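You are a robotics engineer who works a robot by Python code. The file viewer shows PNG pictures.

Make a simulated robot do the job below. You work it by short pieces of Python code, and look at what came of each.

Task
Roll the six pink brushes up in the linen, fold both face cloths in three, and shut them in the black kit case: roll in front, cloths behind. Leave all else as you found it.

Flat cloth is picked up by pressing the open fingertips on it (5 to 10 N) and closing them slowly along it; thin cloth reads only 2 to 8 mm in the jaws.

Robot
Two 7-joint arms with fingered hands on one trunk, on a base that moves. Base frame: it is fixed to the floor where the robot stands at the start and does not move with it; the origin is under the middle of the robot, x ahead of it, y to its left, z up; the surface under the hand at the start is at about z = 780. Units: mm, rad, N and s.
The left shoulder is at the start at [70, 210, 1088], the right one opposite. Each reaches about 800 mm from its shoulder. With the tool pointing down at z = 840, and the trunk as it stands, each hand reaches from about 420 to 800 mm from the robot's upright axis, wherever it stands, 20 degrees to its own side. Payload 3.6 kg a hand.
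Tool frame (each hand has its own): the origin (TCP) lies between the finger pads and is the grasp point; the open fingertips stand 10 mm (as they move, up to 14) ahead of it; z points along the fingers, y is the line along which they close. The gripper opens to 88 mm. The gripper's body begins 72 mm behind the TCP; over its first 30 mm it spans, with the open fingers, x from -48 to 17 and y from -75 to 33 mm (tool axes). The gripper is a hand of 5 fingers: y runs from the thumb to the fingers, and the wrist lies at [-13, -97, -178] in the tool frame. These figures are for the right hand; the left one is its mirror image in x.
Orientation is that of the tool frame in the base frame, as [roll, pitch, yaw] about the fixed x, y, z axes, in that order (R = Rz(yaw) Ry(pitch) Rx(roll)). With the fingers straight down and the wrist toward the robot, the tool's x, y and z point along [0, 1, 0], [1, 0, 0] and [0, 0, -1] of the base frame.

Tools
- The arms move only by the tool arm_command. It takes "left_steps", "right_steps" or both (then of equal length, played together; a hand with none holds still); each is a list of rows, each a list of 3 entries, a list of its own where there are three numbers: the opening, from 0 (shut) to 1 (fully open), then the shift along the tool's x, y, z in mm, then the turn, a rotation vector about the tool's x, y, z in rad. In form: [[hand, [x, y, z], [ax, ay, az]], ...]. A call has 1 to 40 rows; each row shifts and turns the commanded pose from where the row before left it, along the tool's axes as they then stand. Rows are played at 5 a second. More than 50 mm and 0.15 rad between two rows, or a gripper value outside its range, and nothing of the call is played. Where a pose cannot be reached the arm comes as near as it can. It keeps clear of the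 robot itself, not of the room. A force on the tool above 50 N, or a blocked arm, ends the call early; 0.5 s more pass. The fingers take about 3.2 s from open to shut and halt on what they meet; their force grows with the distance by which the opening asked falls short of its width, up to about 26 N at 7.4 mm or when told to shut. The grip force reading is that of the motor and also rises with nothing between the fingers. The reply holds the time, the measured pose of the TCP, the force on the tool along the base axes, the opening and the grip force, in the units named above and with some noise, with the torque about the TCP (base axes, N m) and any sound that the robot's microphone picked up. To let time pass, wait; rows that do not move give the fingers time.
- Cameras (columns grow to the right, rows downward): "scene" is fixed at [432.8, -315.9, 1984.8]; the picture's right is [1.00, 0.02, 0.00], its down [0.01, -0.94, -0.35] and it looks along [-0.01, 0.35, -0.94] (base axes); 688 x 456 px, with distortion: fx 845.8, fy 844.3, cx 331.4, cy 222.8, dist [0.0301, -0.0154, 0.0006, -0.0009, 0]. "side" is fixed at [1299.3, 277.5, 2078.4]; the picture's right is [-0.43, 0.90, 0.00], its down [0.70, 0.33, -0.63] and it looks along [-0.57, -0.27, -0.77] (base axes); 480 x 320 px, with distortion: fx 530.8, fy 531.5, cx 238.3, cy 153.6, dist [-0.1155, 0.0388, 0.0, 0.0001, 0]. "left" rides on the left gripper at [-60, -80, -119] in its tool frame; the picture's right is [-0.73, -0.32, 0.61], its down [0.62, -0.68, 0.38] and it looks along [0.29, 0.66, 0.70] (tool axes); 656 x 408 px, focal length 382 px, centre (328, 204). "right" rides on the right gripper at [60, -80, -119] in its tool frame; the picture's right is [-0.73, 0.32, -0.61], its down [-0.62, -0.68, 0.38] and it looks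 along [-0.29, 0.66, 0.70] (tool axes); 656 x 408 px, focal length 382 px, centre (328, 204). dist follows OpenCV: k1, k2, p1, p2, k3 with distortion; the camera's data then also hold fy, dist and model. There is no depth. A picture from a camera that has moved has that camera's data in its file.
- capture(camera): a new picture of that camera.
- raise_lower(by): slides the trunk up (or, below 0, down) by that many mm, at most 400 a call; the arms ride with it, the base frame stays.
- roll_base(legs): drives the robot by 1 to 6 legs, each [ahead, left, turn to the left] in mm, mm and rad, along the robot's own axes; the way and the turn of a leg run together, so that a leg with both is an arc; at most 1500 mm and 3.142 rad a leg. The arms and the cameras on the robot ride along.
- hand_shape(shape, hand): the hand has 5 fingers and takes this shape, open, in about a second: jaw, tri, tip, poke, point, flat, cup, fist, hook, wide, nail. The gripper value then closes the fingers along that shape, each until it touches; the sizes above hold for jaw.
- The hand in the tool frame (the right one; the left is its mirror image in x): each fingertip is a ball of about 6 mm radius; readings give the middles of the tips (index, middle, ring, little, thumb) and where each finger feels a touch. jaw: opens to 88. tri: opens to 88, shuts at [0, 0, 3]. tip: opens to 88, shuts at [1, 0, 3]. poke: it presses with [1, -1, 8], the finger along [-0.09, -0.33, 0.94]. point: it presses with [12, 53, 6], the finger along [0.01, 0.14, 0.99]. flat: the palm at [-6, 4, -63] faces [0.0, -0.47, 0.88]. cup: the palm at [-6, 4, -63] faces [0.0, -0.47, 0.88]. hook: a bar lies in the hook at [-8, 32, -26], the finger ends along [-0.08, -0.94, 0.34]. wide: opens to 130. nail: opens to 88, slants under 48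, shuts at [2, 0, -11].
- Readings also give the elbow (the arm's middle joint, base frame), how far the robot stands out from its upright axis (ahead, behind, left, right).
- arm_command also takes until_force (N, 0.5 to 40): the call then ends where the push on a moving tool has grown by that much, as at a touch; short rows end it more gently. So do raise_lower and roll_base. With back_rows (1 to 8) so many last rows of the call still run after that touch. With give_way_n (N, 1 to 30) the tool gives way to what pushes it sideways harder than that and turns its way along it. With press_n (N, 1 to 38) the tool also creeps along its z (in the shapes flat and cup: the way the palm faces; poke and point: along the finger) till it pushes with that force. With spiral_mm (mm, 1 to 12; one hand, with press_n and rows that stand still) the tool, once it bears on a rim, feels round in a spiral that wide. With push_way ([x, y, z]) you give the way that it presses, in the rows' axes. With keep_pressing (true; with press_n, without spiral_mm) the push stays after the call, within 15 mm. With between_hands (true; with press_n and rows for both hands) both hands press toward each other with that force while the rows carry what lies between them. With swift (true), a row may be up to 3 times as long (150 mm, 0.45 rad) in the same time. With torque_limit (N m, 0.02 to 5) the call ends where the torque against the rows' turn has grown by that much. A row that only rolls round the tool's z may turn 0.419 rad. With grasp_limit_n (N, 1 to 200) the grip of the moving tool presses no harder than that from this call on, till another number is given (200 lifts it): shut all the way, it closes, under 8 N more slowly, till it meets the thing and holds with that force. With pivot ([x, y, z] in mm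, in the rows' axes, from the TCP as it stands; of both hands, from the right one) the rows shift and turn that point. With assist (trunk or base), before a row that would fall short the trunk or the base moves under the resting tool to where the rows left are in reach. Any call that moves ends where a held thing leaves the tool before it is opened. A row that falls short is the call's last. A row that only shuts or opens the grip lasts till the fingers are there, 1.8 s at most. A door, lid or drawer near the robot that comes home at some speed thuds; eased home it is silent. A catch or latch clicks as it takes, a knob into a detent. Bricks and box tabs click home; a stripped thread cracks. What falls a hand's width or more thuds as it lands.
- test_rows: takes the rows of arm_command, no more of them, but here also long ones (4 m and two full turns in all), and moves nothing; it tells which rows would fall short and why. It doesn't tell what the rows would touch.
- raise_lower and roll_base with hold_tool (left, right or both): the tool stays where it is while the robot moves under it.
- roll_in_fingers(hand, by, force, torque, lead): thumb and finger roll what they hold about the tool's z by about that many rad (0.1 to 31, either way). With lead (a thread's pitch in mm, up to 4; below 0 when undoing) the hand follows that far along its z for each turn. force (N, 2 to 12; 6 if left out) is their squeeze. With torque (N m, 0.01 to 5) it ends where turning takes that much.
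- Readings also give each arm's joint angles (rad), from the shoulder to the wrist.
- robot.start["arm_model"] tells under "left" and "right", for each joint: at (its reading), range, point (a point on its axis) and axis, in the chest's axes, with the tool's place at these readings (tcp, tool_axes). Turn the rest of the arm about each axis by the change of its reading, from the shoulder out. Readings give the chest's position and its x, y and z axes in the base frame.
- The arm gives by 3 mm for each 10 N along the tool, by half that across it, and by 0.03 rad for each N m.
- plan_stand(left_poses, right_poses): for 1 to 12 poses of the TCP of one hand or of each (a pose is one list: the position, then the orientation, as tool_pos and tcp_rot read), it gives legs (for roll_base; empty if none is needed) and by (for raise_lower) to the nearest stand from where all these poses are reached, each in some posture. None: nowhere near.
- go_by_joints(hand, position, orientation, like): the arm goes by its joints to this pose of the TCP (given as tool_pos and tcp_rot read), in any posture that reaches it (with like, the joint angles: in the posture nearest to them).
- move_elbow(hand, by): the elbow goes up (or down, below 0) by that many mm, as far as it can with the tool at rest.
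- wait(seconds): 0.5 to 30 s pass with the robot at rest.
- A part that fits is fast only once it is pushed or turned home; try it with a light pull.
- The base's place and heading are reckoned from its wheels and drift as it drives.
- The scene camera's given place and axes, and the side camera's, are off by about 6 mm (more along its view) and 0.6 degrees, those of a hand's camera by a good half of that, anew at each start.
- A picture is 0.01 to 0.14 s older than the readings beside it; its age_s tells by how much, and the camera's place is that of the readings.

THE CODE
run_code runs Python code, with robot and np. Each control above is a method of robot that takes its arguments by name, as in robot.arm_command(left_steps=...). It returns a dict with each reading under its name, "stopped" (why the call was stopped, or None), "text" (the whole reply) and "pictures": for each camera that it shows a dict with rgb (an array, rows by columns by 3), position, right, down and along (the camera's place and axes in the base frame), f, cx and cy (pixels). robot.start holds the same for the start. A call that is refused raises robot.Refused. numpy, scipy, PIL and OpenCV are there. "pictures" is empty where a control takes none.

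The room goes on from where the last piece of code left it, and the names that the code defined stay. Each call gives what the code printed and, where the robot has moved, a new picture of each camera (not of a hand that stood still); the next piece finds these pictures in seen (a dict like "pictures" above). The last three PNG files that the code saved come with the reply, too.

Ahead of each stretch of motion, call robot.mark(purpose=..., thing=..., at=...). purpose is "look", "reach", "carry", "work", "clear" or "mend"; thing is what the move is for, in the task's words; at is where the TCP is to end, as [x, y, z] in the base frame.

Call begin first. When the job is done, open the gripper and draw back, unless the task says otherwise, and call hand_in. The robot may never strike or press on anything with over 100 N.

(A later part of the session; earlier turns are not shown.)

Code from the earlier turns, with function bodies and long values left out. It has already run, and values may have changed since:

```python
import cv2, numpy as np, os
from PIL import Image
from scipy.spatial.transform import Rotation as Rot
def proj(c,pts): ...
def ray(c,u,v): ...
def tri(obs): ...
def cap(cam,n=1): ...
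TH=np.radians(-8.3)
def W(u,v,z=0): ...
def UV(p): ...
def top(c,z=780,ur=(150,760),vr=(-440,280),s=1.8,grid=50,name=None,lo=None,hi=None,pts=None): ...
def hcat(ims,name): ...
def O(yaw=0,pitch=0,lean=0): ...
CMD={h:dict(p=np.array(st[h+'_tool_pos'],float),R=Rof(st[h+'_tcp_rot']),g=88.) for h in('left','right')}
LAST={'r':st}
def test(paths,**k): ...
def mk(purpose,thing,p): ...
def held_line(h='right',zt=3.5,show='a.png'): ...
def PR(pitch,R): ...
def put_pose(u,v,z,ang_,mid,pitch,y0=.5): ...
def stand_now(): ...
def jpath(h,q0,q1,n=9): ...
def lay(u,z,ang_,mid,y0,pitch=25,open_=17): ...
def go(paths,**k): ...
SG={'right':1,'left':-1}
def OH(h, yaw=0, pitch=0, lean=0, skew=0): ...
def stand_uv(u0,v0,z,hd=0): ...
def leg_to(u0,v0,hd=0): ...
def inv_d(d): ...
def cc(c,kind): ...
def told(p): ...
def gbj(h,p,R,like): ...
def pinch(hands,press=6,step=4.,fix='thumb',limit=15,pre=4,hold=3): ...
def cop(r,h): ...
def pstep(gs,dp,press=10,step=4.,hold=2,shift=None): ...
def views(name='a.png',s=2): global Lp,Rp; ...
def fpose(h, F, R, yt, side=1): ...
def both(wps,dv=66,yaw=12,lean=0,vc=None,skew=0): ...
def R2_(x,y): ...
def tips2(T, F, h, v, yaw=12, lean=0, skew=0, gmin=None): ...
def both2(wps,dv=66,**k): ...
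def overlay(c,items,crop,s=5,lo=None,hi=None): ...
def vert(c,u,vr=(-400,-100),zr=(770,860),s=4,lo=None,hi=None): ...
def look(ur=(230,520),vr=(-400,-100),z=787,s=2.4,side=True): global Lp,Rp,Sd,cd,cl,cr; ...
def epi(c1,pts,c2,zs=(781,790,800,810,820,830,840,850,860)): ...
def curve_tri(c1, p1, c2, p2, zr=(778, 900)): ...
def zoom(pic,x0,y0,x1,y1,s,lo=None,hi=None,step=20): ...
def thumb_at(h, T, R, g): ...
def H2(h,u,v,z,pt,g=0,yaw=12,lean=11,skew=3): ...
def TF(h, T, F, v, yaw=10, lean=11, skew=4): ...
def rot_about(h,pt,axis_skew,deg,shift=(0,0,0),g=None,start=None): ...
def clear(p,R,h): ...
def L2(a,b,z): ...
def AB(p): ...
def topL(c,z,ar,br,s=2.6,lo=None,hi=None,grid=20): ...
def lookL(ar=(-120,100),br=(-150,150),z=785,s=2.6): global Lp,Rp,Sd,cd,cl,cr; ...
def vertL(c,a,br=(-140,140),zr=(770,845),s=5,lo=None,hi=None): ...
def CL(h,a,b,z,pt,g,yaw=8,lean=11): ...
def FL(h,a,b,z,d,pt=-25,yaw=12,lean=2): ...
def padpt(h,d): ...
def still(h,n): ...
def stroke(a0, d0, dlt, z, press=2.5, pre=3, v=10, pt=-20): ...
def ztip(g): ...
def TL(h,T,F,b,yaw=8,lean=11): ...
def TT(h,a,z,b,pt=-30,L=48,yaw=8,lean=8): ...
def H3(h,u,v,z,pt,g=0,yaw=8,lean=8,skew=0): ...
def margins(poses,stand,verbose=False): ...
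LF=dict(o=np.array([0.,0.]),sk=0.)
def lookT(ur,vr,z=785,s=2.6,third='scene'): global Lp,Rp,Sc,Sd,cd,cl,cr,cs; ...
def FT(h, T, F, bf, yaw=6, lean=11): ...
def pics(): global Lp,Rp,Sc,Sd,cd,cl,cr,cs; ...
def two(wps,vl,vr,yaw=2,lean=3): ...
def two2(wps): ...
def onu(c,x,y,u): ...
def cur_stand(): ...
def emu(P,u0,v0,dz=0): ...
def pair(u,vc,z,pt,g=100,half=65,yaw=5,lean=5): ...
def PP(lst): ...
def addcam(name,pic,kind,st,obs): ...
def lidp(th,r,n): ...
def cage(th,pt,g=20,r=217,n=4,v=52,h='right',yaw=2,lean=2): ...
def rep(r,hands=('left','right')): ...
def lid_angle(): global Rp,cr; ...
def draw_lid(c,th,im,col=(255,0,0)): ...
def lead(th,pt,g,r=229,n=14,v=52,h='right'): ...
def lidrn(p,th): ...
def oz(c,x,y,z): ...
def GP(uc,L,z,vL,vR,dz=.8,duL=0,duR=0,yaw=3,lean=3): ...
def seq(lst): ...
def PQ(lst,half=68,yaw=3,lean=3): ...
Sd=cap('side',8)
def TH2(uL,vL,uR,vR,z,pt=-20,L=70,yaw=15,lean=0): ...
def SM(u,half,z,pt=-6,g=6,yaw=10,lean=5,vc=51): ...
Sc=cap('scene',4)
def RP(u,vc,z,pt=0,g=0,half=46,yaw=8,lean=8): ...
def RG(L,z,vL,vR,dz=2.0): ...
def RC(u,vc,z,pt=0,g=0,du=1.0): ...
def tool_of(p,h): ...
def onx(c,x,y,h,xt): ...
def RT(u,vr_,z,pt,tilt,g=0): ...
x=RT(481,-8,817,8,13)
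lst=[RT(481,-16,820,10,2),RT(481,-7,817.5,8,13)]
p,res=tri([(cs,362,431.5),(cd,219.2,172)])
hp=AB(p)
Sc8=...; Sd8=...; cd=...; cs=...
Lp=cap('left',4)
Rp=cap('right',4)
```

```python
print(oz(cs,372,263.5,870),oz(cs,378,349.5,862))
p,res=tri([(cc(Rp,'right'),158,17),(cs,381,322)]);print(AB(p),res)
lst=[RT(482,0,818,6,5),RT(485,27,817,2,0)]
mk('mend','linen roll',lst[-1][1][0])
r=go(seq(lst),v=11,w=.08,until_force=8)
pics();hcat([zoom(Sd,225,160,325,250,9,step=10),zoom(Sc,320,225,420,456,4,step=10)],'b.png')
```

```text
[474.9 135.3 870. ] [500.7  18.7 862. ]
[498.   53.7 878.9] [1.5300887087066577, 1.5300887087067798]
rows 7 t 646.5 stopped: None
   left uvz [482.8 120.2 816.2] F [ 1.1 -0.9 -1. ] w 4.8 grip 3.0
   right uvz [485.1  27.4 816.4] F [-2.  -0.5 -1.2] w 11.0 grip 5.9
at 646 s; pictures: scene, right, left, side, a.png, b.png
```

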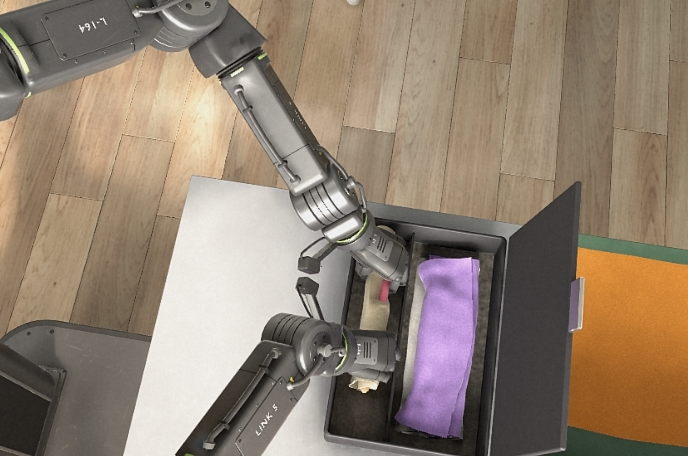

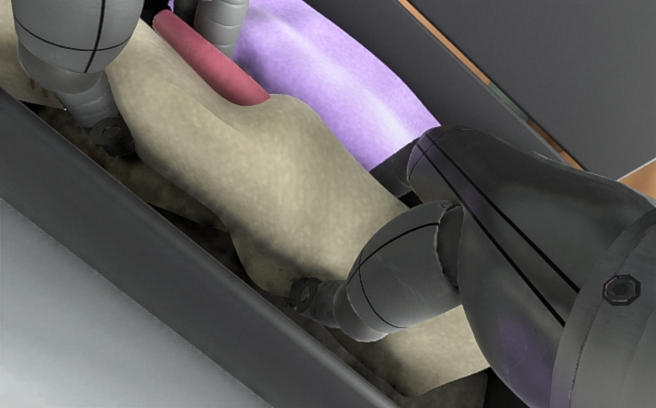

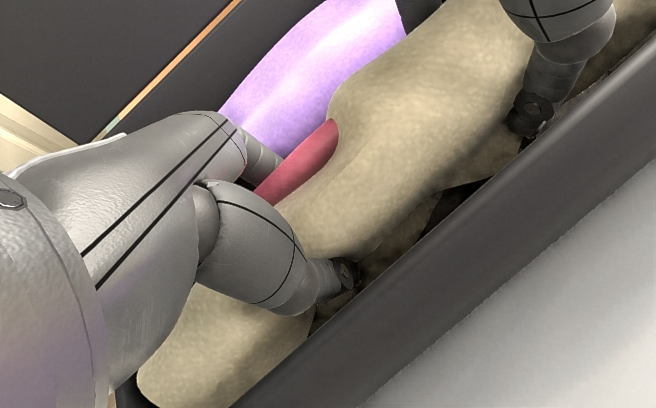

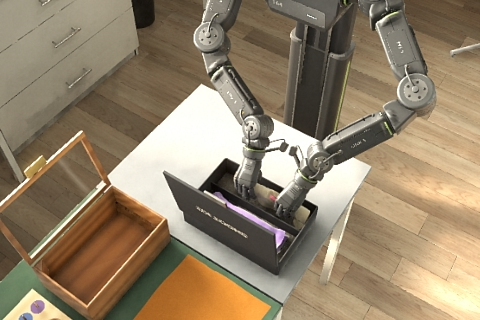

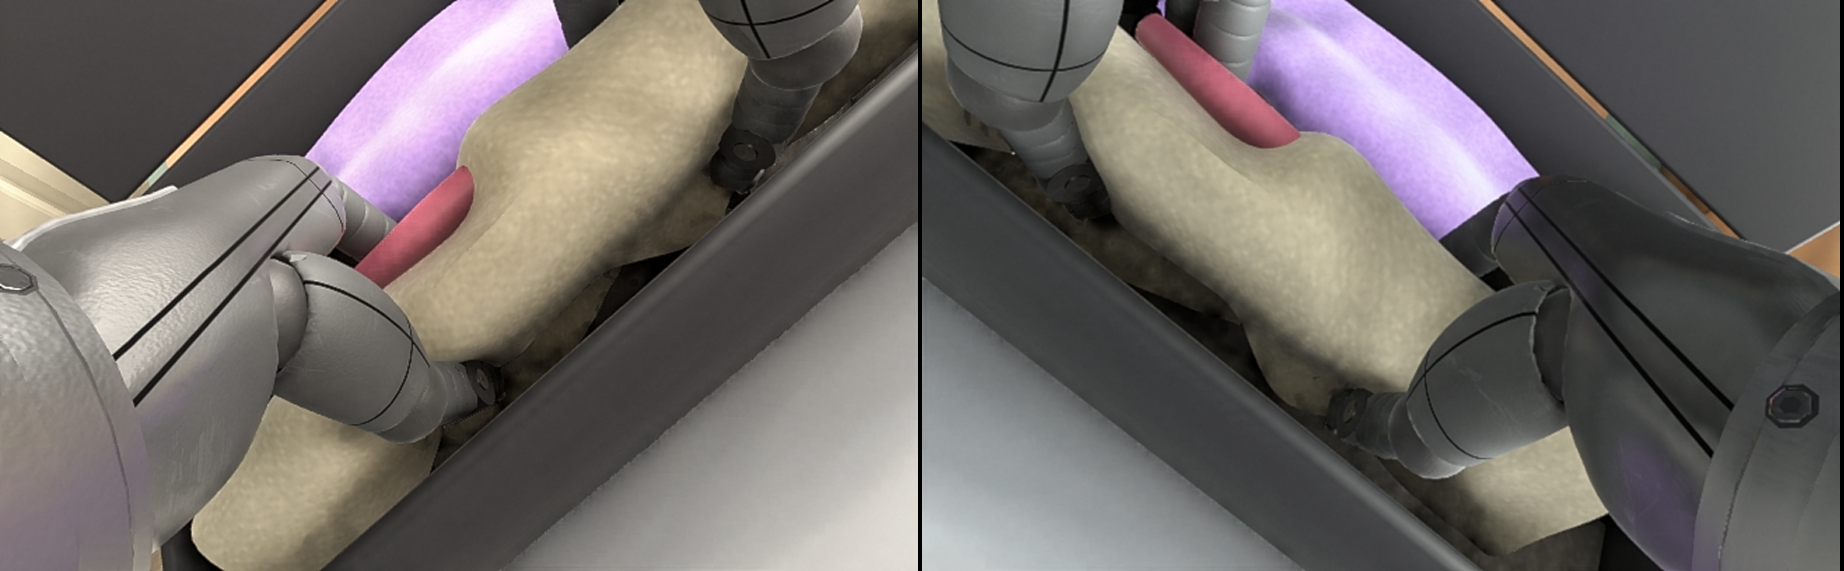

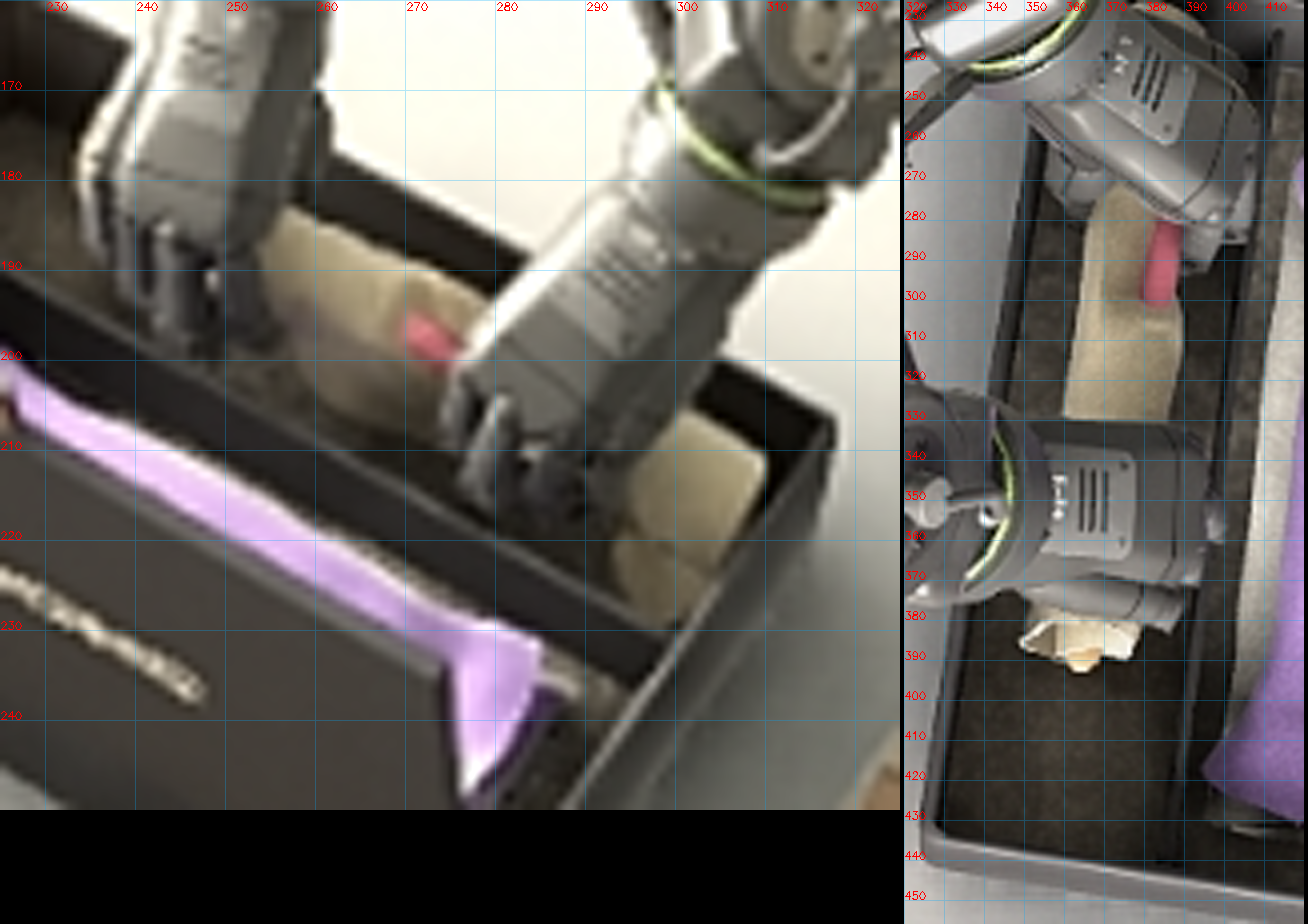

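```python
CMD['left']['g']=6;CMD['right']['g']=11
lst=[RT(486,27,819,0,0,26),RT(488,27,829,-2,0,42),RT(492,27,839,-4,0,58),RT(494,27,862,-5,0,66),RT(490,27,895,-5,0,66)]
mk('clear','linen roll',lst[-1][1][0])
try: r=go(seq(lst),v=[8,8,8,12,20],gv=6)
except RuntimeError as e: print(e)
lookT((430,560),(-110,220),z=810,s=2.2)
hcat([zoom(Sd,225,160,325,250,9,step=10),zoom(Sc,320,225,420,456,4,step=10)],'c.png')
```

```text
rows 13 t 649.6 stopped: None
   left uvz [487.5 120.  894.2] F [-0.2  0.2 -0.8] w 67.9 grip 0.1
   right uvz [490.9  27.6 894.2] F [ 0.  -1.6 -0.7] w 68.1 grip 0.1
left [[525.7, 109.3, 894.6], [527.5, 122.8, 891.9], [529.1, 137.1, 893.6], [448.9, 125.5, 887.8]]
right [[528.0, 38.2, 894.7], [530.4, 24.0, 893.2], [532.6, 10.4, 895.0], [452.9, 22.7, 887.8]]
at 650 s; pictures: scene, right, left, side, a.png, b.png, c.png
```

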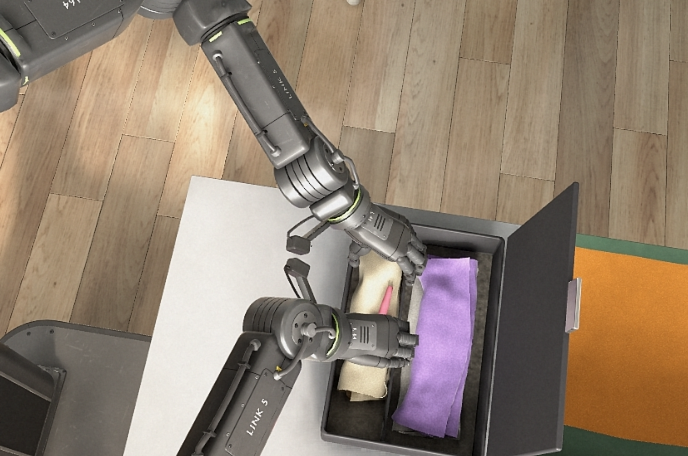

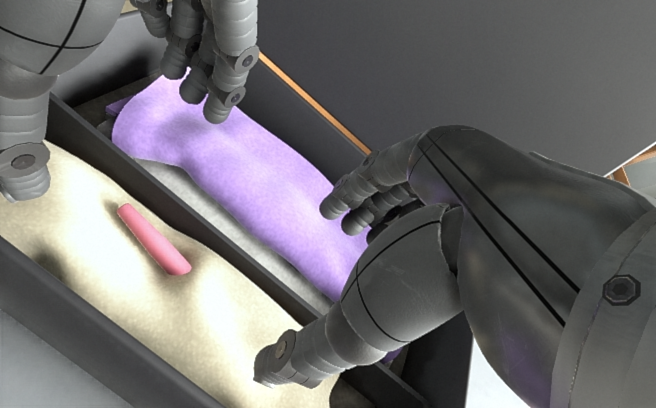

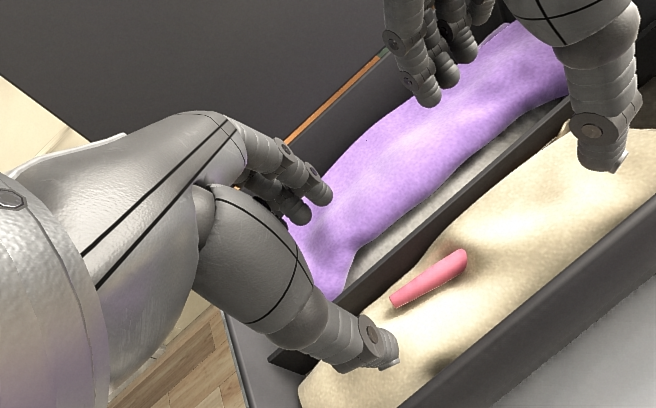

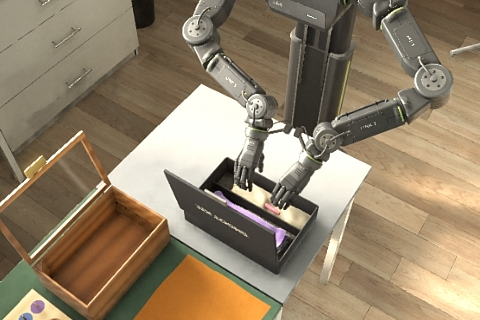

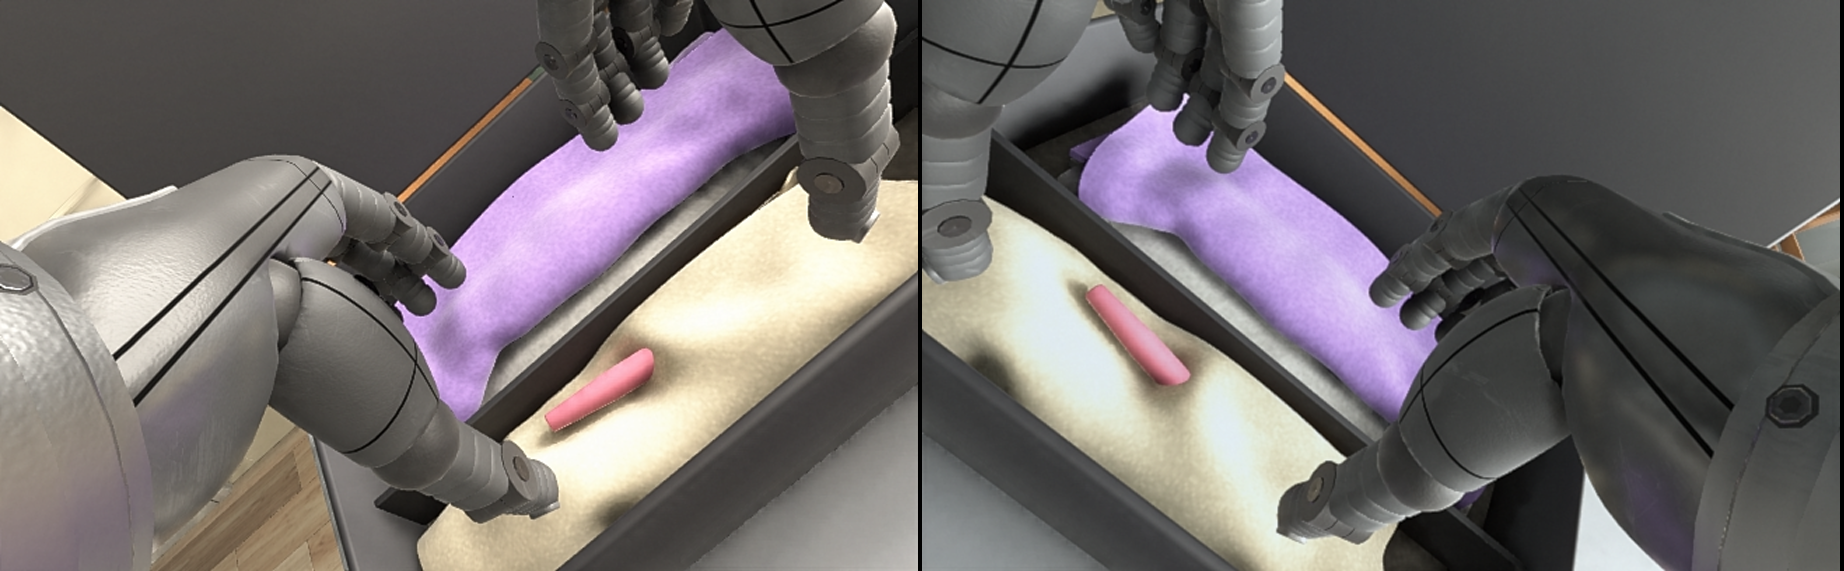

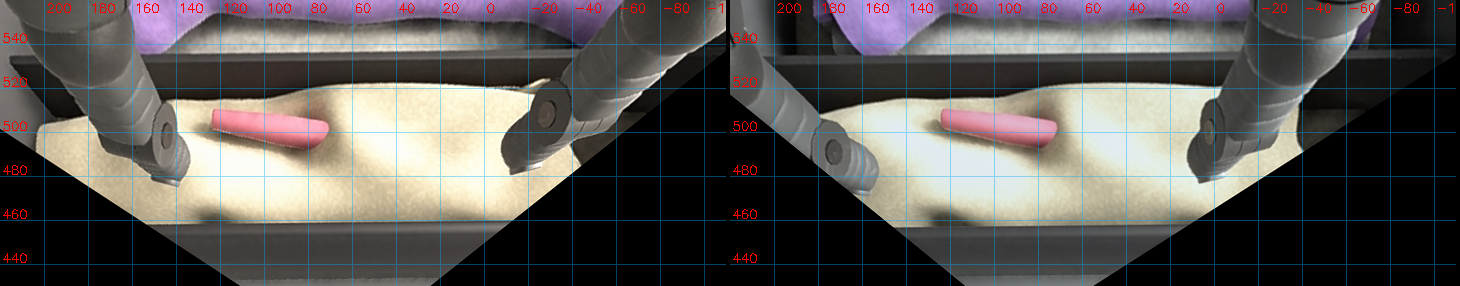

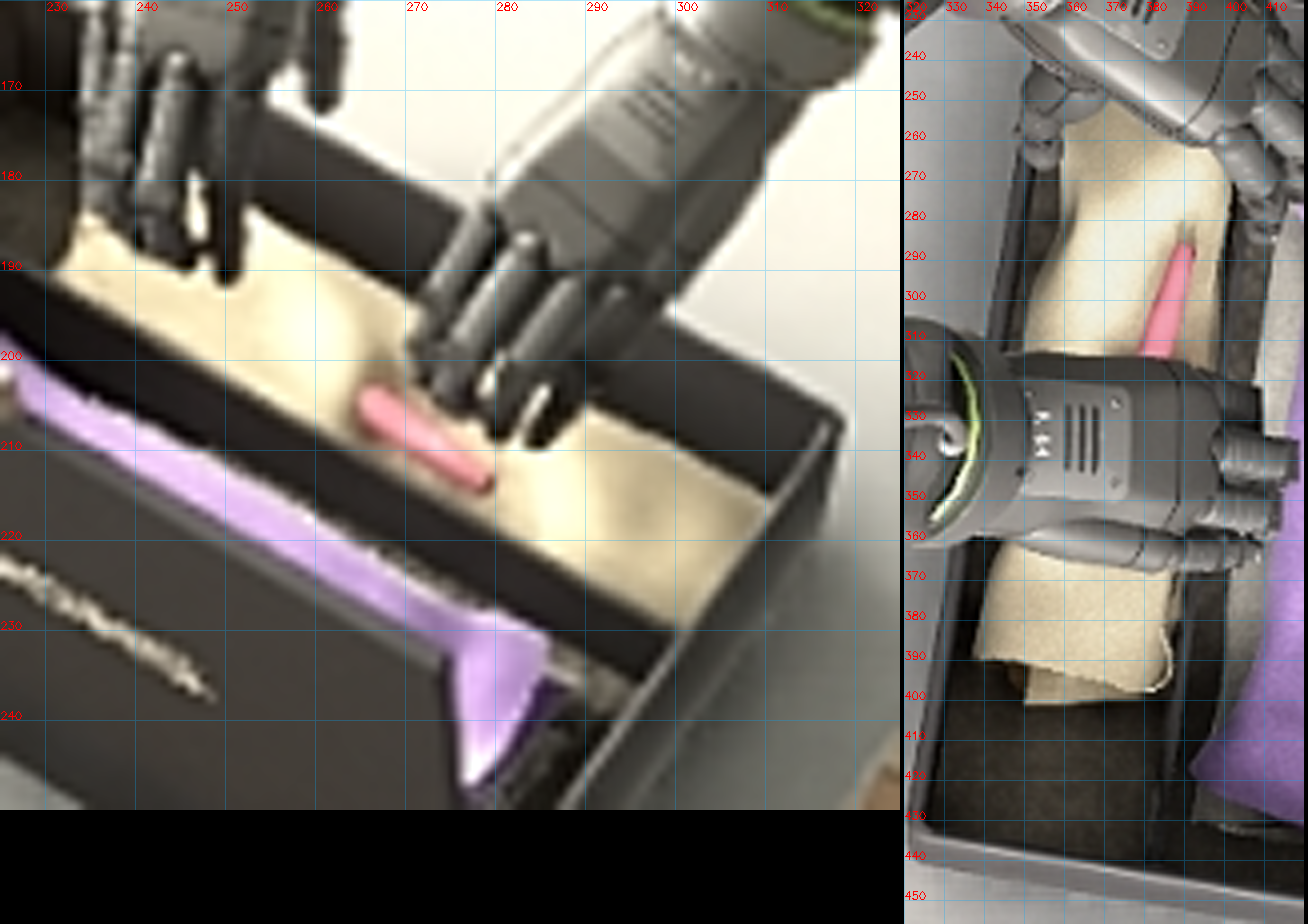

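```python
Lp=cap('left',4);Rp=cap('right',4);cl=cc(Lp,'left');cr=cc(Rp,'right');Sc8=cap('scene',8);Sd8=cap('side',10);cs=cc(Sc8,'scene');cd=cc(Sd8,'side')
hcat([zoom(Lp,370,220,500,330,6,step=10),zoom(Rp,95,180,225,300,6,step=10)],'a.png')
hcat([zoom(Sc8,370,270,410,320,12,step=10),zoom(Sd8,255,192,295,225,16,step=10)],'b.png')
hcat([top(cs,849,(430,680),(-130,230),3,20,lo=0,hi=160)],'c.png')
```

```text
at 650 s; pictures: a.png, b.png, c.png
```

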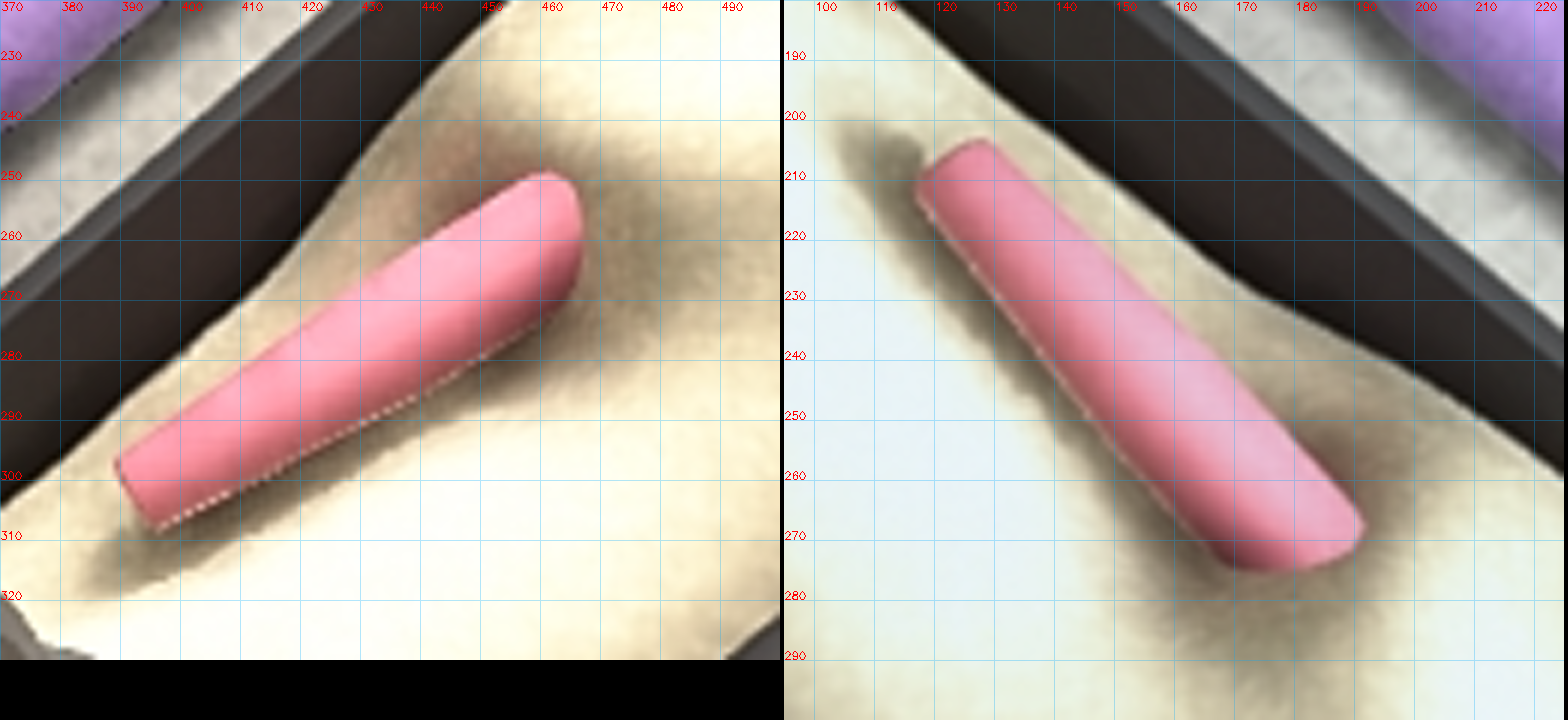

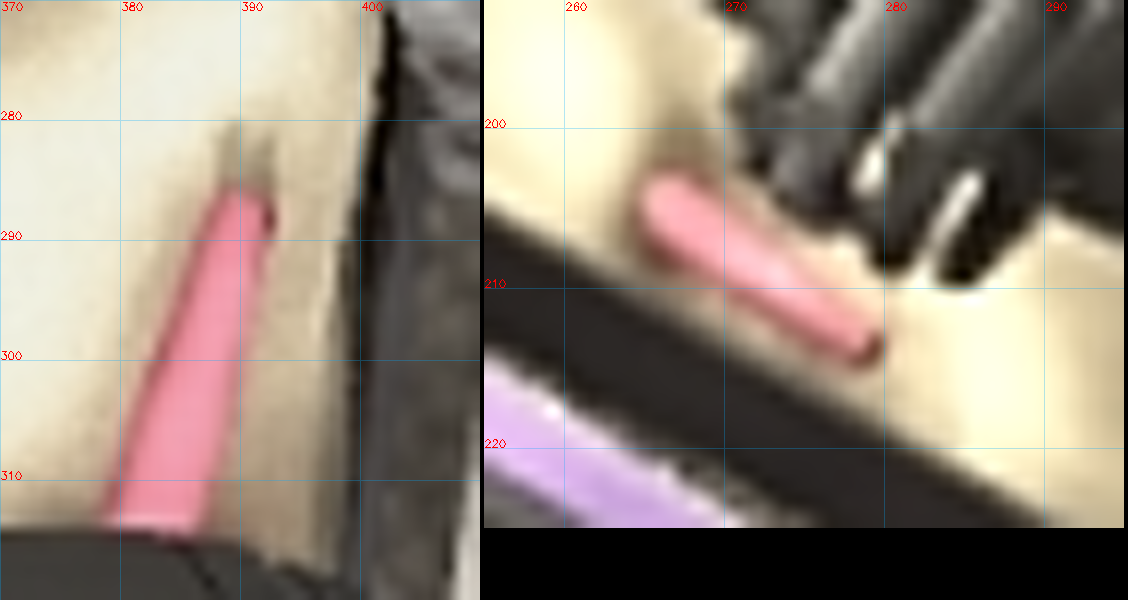

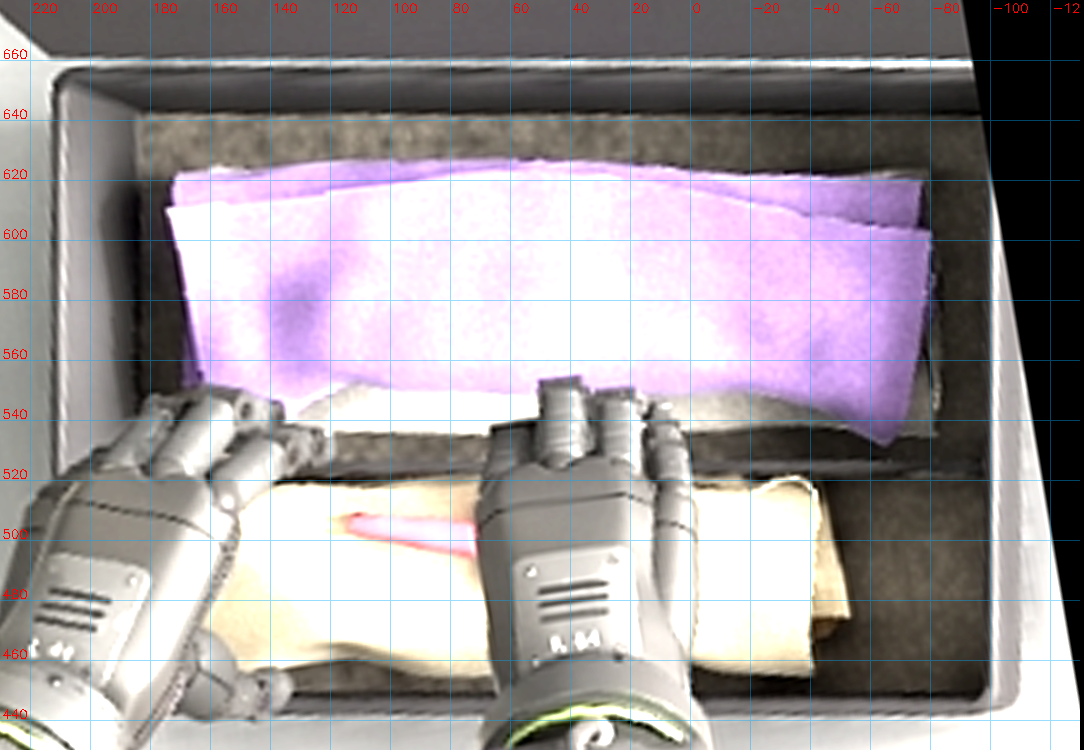

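```python
import inspect
lookT((430,560),(-120,230),z=812,s=2.8)
```

```text
left [[525.7, 109.3, 894.6], [527.5, 122.8, 891.9], [529.1, 137.1, 893.6], [448.9, 125.5, 887.8]]
right [[528.0, 38.2, 894.7], [530.4, 24.0, 893.2], [532.6, 10.4, 895.0], [452.9, 22.7, 887.8]]
at 650 s; pictures: a.png, b.png, c.png
```

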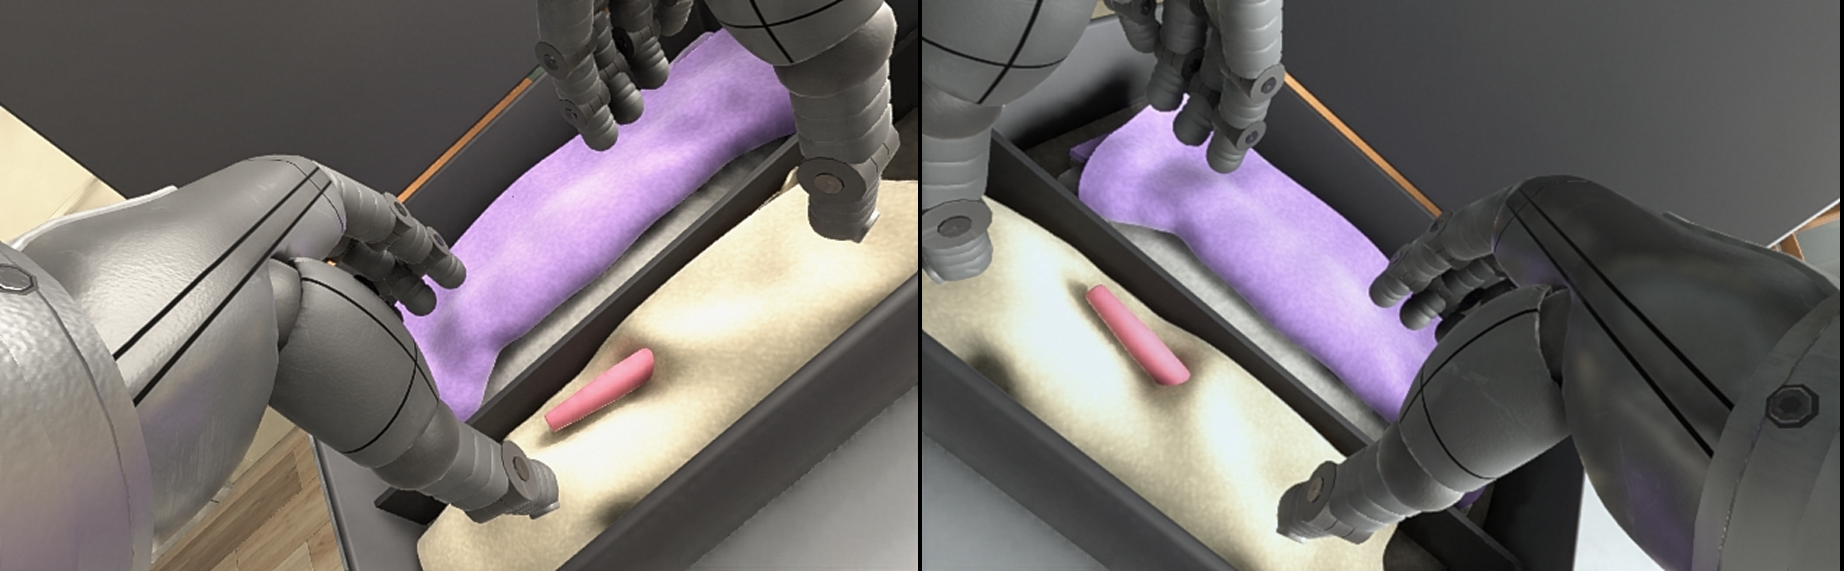

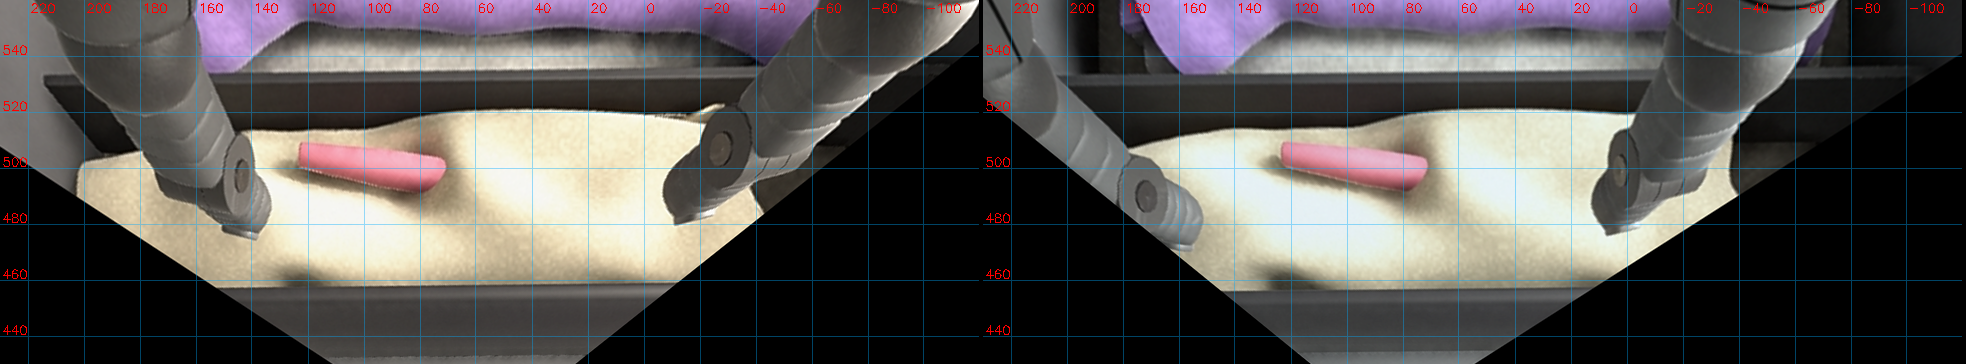

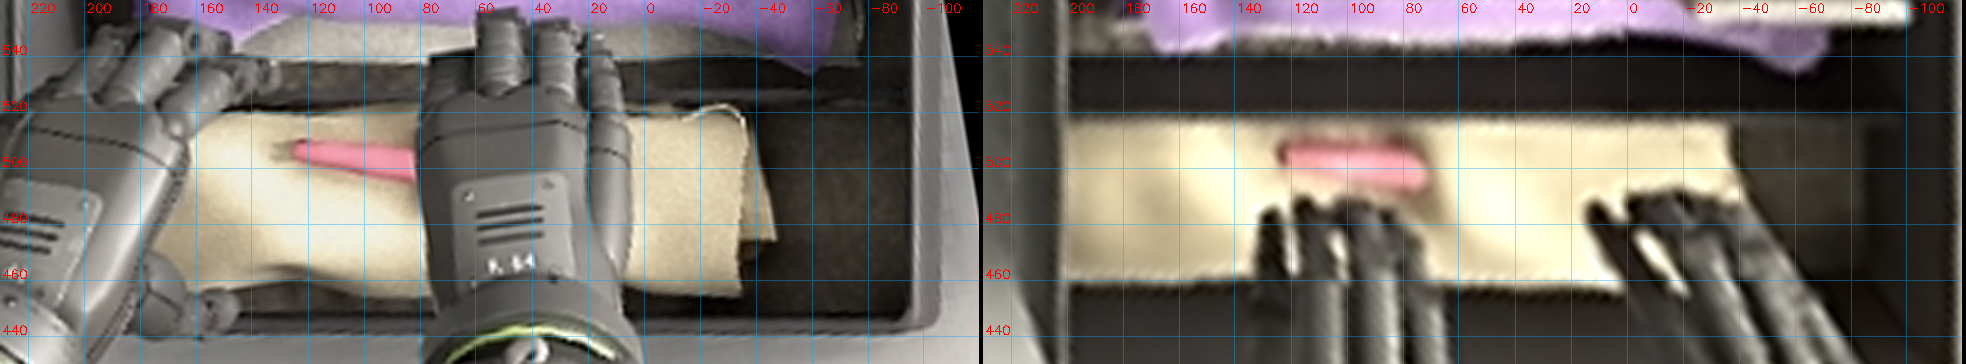

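```python
hcat([zoom(Lp,370,230,490,330,7,step=10),zoom(Rp,100,190,220,290,7,step=10)],'a.png')
p,res=tri([(cl,392.5,302.5),(cr,122,207)]);print(AB(p),res)
p,res=tri([(cl,392.5,302.5),(cr,122,207),(cs,390.5,287),(cd,279,213.5)]);print(AB(p),res)
p,res=tri([(cl,463,260),(cr,183,269)]);print(AB(p),res)
r=LAST['r'];print(r['text'])
```

```text
[504.3 122.7 812.8] [0.14519092508668627, 0.14519092508680326]
[505.  122.7 813. ] [0.7917672789805232, 0.5196967603101894, 1.6471497239435144, 0.8624784356453257]
[501.1  75.  806.1] [1.131218203972681, 1.1312182039726661]
time: 649.6
left_tool_pos: [499.7, 48.4, 894.2]
left_tcp_rot: [3.054, 0.129, 1.271]
left_ft_force: [-0.2, 0.2, -0.8]
left_torque: [-0.06, -0.08, -0.03]
left_gripper_width: 67.9
left_finger_force: 0.1
left_shape: wide
left_fingertips: [[-4.7, 39.2, 3.7], [9.1, 38.9, 4.6], [23.2, 38.5, 1.0], [35.8, 39.7, -11.5], [0.3, -39.4, 3.0]]
left_joint angles: [1.164, 1.033, -1.649, 1.778, 0.651, -0.613, 1.096]
left_elbow: [219.0, 314.0, 1175.0]
right_tool_pos: [489.7, -43.5, 894.2]
right_tcp_rot: [3.057, -0.125, 1.578]
right_ft_force: [-0.2, -1.6, -0.7]
right_torque: [0.16, -0.06, 0.09]
right_gripper_width: 68.1
right_finger_force: 0.1
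right_shape: wide
right_fingertips: [[4.8, 38.2, 3.3], [-9.6, 38.4, 3.1], [-23.1, 38.8, -0.4], [-36.0, 40.2, -12.5], [0.1, -38.7, 3.2]]
right_joint angles: [1.121, -0.002, -1.592, 1.281, 0.433, -1.11, 1.445]
right_elbow: [242.0, -335.0, 1115.0]
left joints allow a turn about the tool's z of: [0.349, -0.873]
right joints allow a turn about the tool's z of: [0.873, -0.873]
trunk travel left (down, up): [-785.0, 155.0]
robot x, y, heading: [-75.6, -108.1, -0.133]
stands out: [610.0, 270.0, 530.0, 270.0]
chest position: [-72.1, -107.7, 1249.2]
chest axes: [[0.991, -0.1341, -0.0031], [0.1341, 0.991, -0.0015], [0.0033, 0.0011, 1.0]]
at 650 s; pictures: a.png
```

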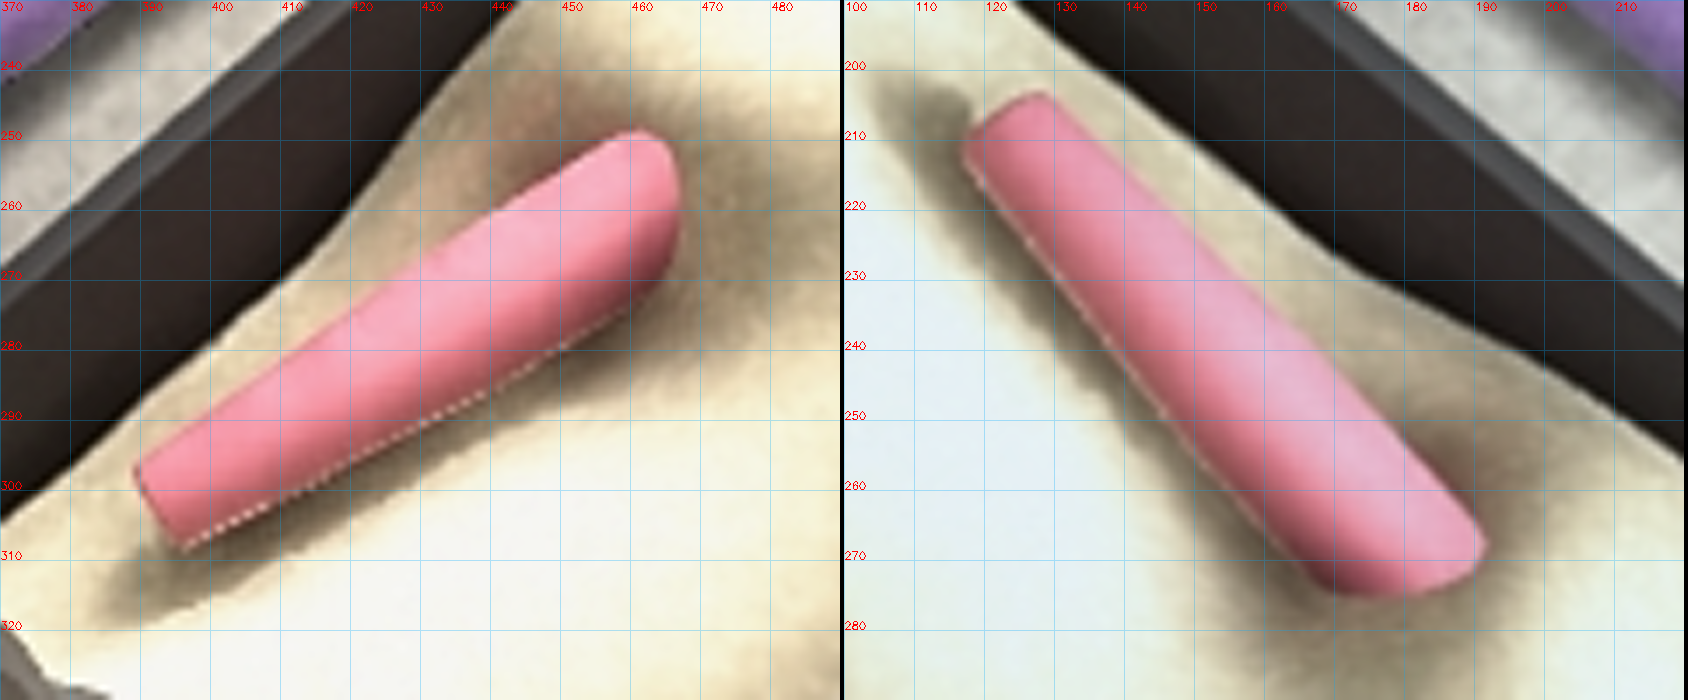

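```python
n1=np.cross(ray(cl,392.5,302.7),ray(cl,459,260.7));n2=np.cross(ray(cr,122.5,207),ray(cr,179,268.5))
d=np.cross(n1,n2);d/=np.linalg.norm(d)
P0,_=tri([(cl,392.5,302.5),(cr,122,207)])
if AB(P0+d)[1]>AB(P0)[1]: d=-d
for s in(0,25,50,100,158): print(s,AB(P0+s*d))
# diameters
for (a,b) in(((389,297),(396,308.5)),((452,252),(461,272.5))):
    print(np.linalg.norm(oz(cl,*a,811)-oz(cl,*b,811)) if False else '', np.arccos(ray(cl,*a)@ray(cl,*b))*np.linalg.norm(P0-cl['position']))
print(LF, SG, np.degrees(TH))
print(robot.start['arm_model']['left'])
```

```text
0 [504.3 122.7 812.8]
25 [499.7  98.2 814.6]
50 [495.1  73.7 816.3]
100 [485.8  24.6 819.9]
158 [475.1 -32.2 823.9]
 7.663724084358732
 12.649976045629847
{'o': array([0., 0.]), 'sk': 0.0} {'right': 1, 'left': -1} -8.3
{'at': [-0.37071, 2.4014, 0.71314, 2.22966, 1.6352, -0.97285, 1.29887], 'range': [[-1.15192, 2.96706], [-0.40143, 2.56563], [-2.56563, 2.56563], [0.03491, 2.51327], [-2.86234, 2.86234], [-1.41372, 1.41372], [-3.00197, 3.00197]], 'point': [[67.7, 142.6, 0.3], [67.7, 210.6, 0.2], [92.2, 272.6, 63.6], [174.5, 403.5, 215.5], [244.6, 336.3, 204.8], [347.7, 178.9, 143.1], [381.0, 178.9, 99.4]], 'axis': [[0.0, -1.0, 0.0002], [0.9328, -0.0001, -0.3603], [-0.266, -0.6746, -0.6885], [0.4265, 0.5582, -0.7117], [-0.5207, 0.7949, 0.3114], [-0.7655, -0.2732, -0.5826], [-0.6055, -0.0003, 0.7958]], 'slides': [False, False, False, False, False, False, False], 'tcp': [445.4, 166.2, -34.2], 'tool_axes': [[-0.004, 1.0, -0.0026], [1.0, 0.004, 0.0047], [0.0047, -0.0026, -1.0]]}
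at 650 s; pictures: none, as the robot has not moved
```

```python
Sc8=cap('scene',8);Sd8=cap('side',8)
hcat([zoom(Sc8,375,270,430,305,16,step=5),zoom(Sd8,250,195,295,230,16,step=5)],'a.png')
for nm,c in(('s',cs),('d',cd),('l',cl),('r',cr)):
    print(nm,AB(c['position']),[np.round(proj(c,W(*q)),1) for q in((504.5,122.7,812.8),(499,73,809),(495,73,816))])
```

```text
s [ 475.8 -238.4 1987.2] [array([[389.1, 287.3]]), array([[380.3, 320.4]]), array([[377.8, 318.7]])]
d [1244.2  480.1 2080.8] [array([[279.2, 213.7]]), array([[265.3, 204.8]]), array([[266.2, 202.5]])]
l [ 383.9   92.9 1016. ] [array([[392.1, 302.2]]), array([[464.9, 256.8]]), array([[465.9, 256.1]])]
r [ 393.6   58.5 1017.5] [array([[122.1, 207. ]]), array([[183.7, 273.4]]), array([[182.4, 273.5]])]
at 650 s; pictures: a.png
```

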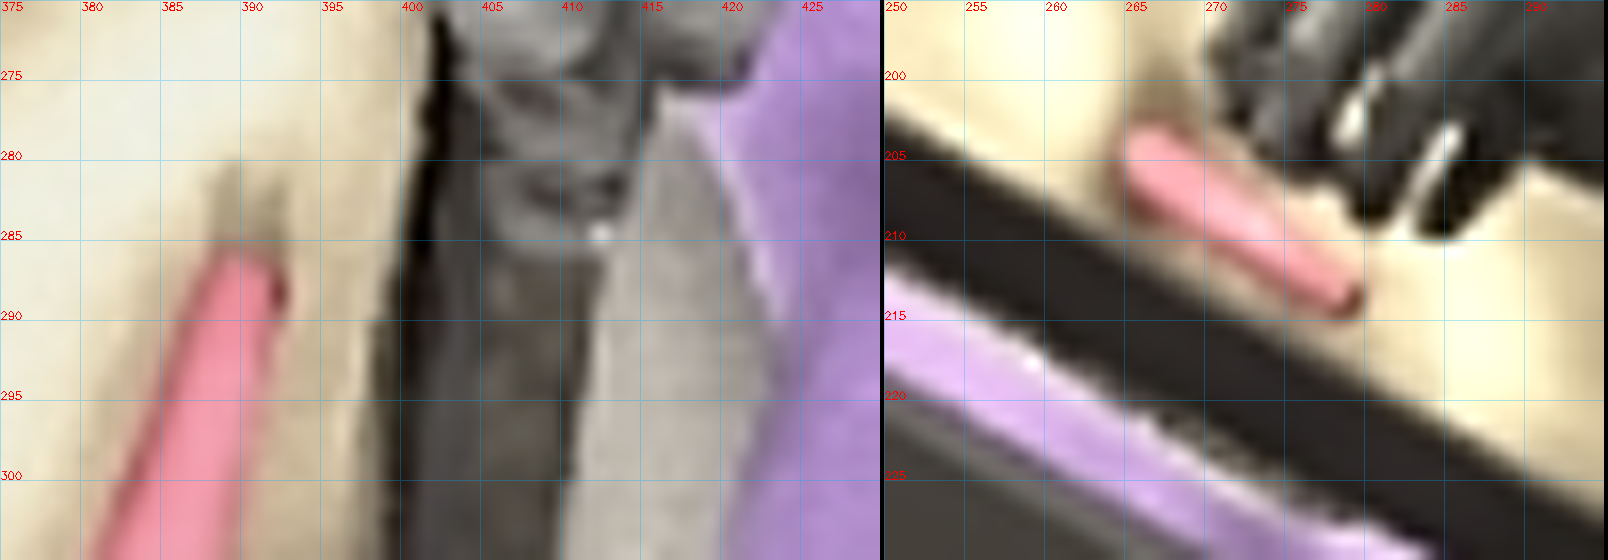

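```python
def OY(h,yaw,tilt=0,lean=0):
    # yaw outward; tilt>0: finger side down (about the hand's own x); lean>0: outer side down... see prints
    return O(SG[h]*yaw,tilt,SG[h]*lean)
def axes(R): return [np.round(UV(W(0,0,0)+R[:,i])-UV(W(0,0,0)),2) for i in range(3)]
print(axes(OY('left',90,-15,0)),axes(OY('left',0,0,10)),axes(OH('left',0,0,10)))
def tt(P): return '\n'.join(l for l in test(P,v=48,w=.145).split('\n') if 'fingertips' not in l)
park=(W(420,-200,930),OY('right',45,-5,8),66)
for yaw in(60,75,90):
    R=OY('left',yaw,-15,0)
    print(yaw,tt({'left':[(W(500,135,880),R,20),(W(504,145,808),R,20),(W(500,115,806),R,70)],'right':[park,park,park]}))
Image.fromarray(cv2.resize(Sc8['rgb'],None,fx=2,fy=2,interpolation=cv2.INTER_CUBIC)).save('a.png')
```

```text
[array([ 1., -0.,  0.]), array([-0.  , -0.97,  0.26]), array([-0.  , -0.26, -0.97])] [array([-0.  ,  0.98, -0.17]), array([ 1., -0.,  0.]), array([-0.  , -0.17, -0.98])] [array([-0.  ,  0.98, -0.17]), array([ 1., -0.,  0.]), array([-0.  , -0.17, -0.98])]
60 every row is in reach
75 every row is in reach
90 left hand would fall short: row 14 (row 14: joint 5, 6 at its end (1 is at the shoulder); short by 23.0 mm and 0.0 rad; the last pose is in reach with the trunk moved by -150.0 mm; with assist the robot looks for a place from which the rows are in reach)
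at 650 s; pictures: scene, side, a.png
```

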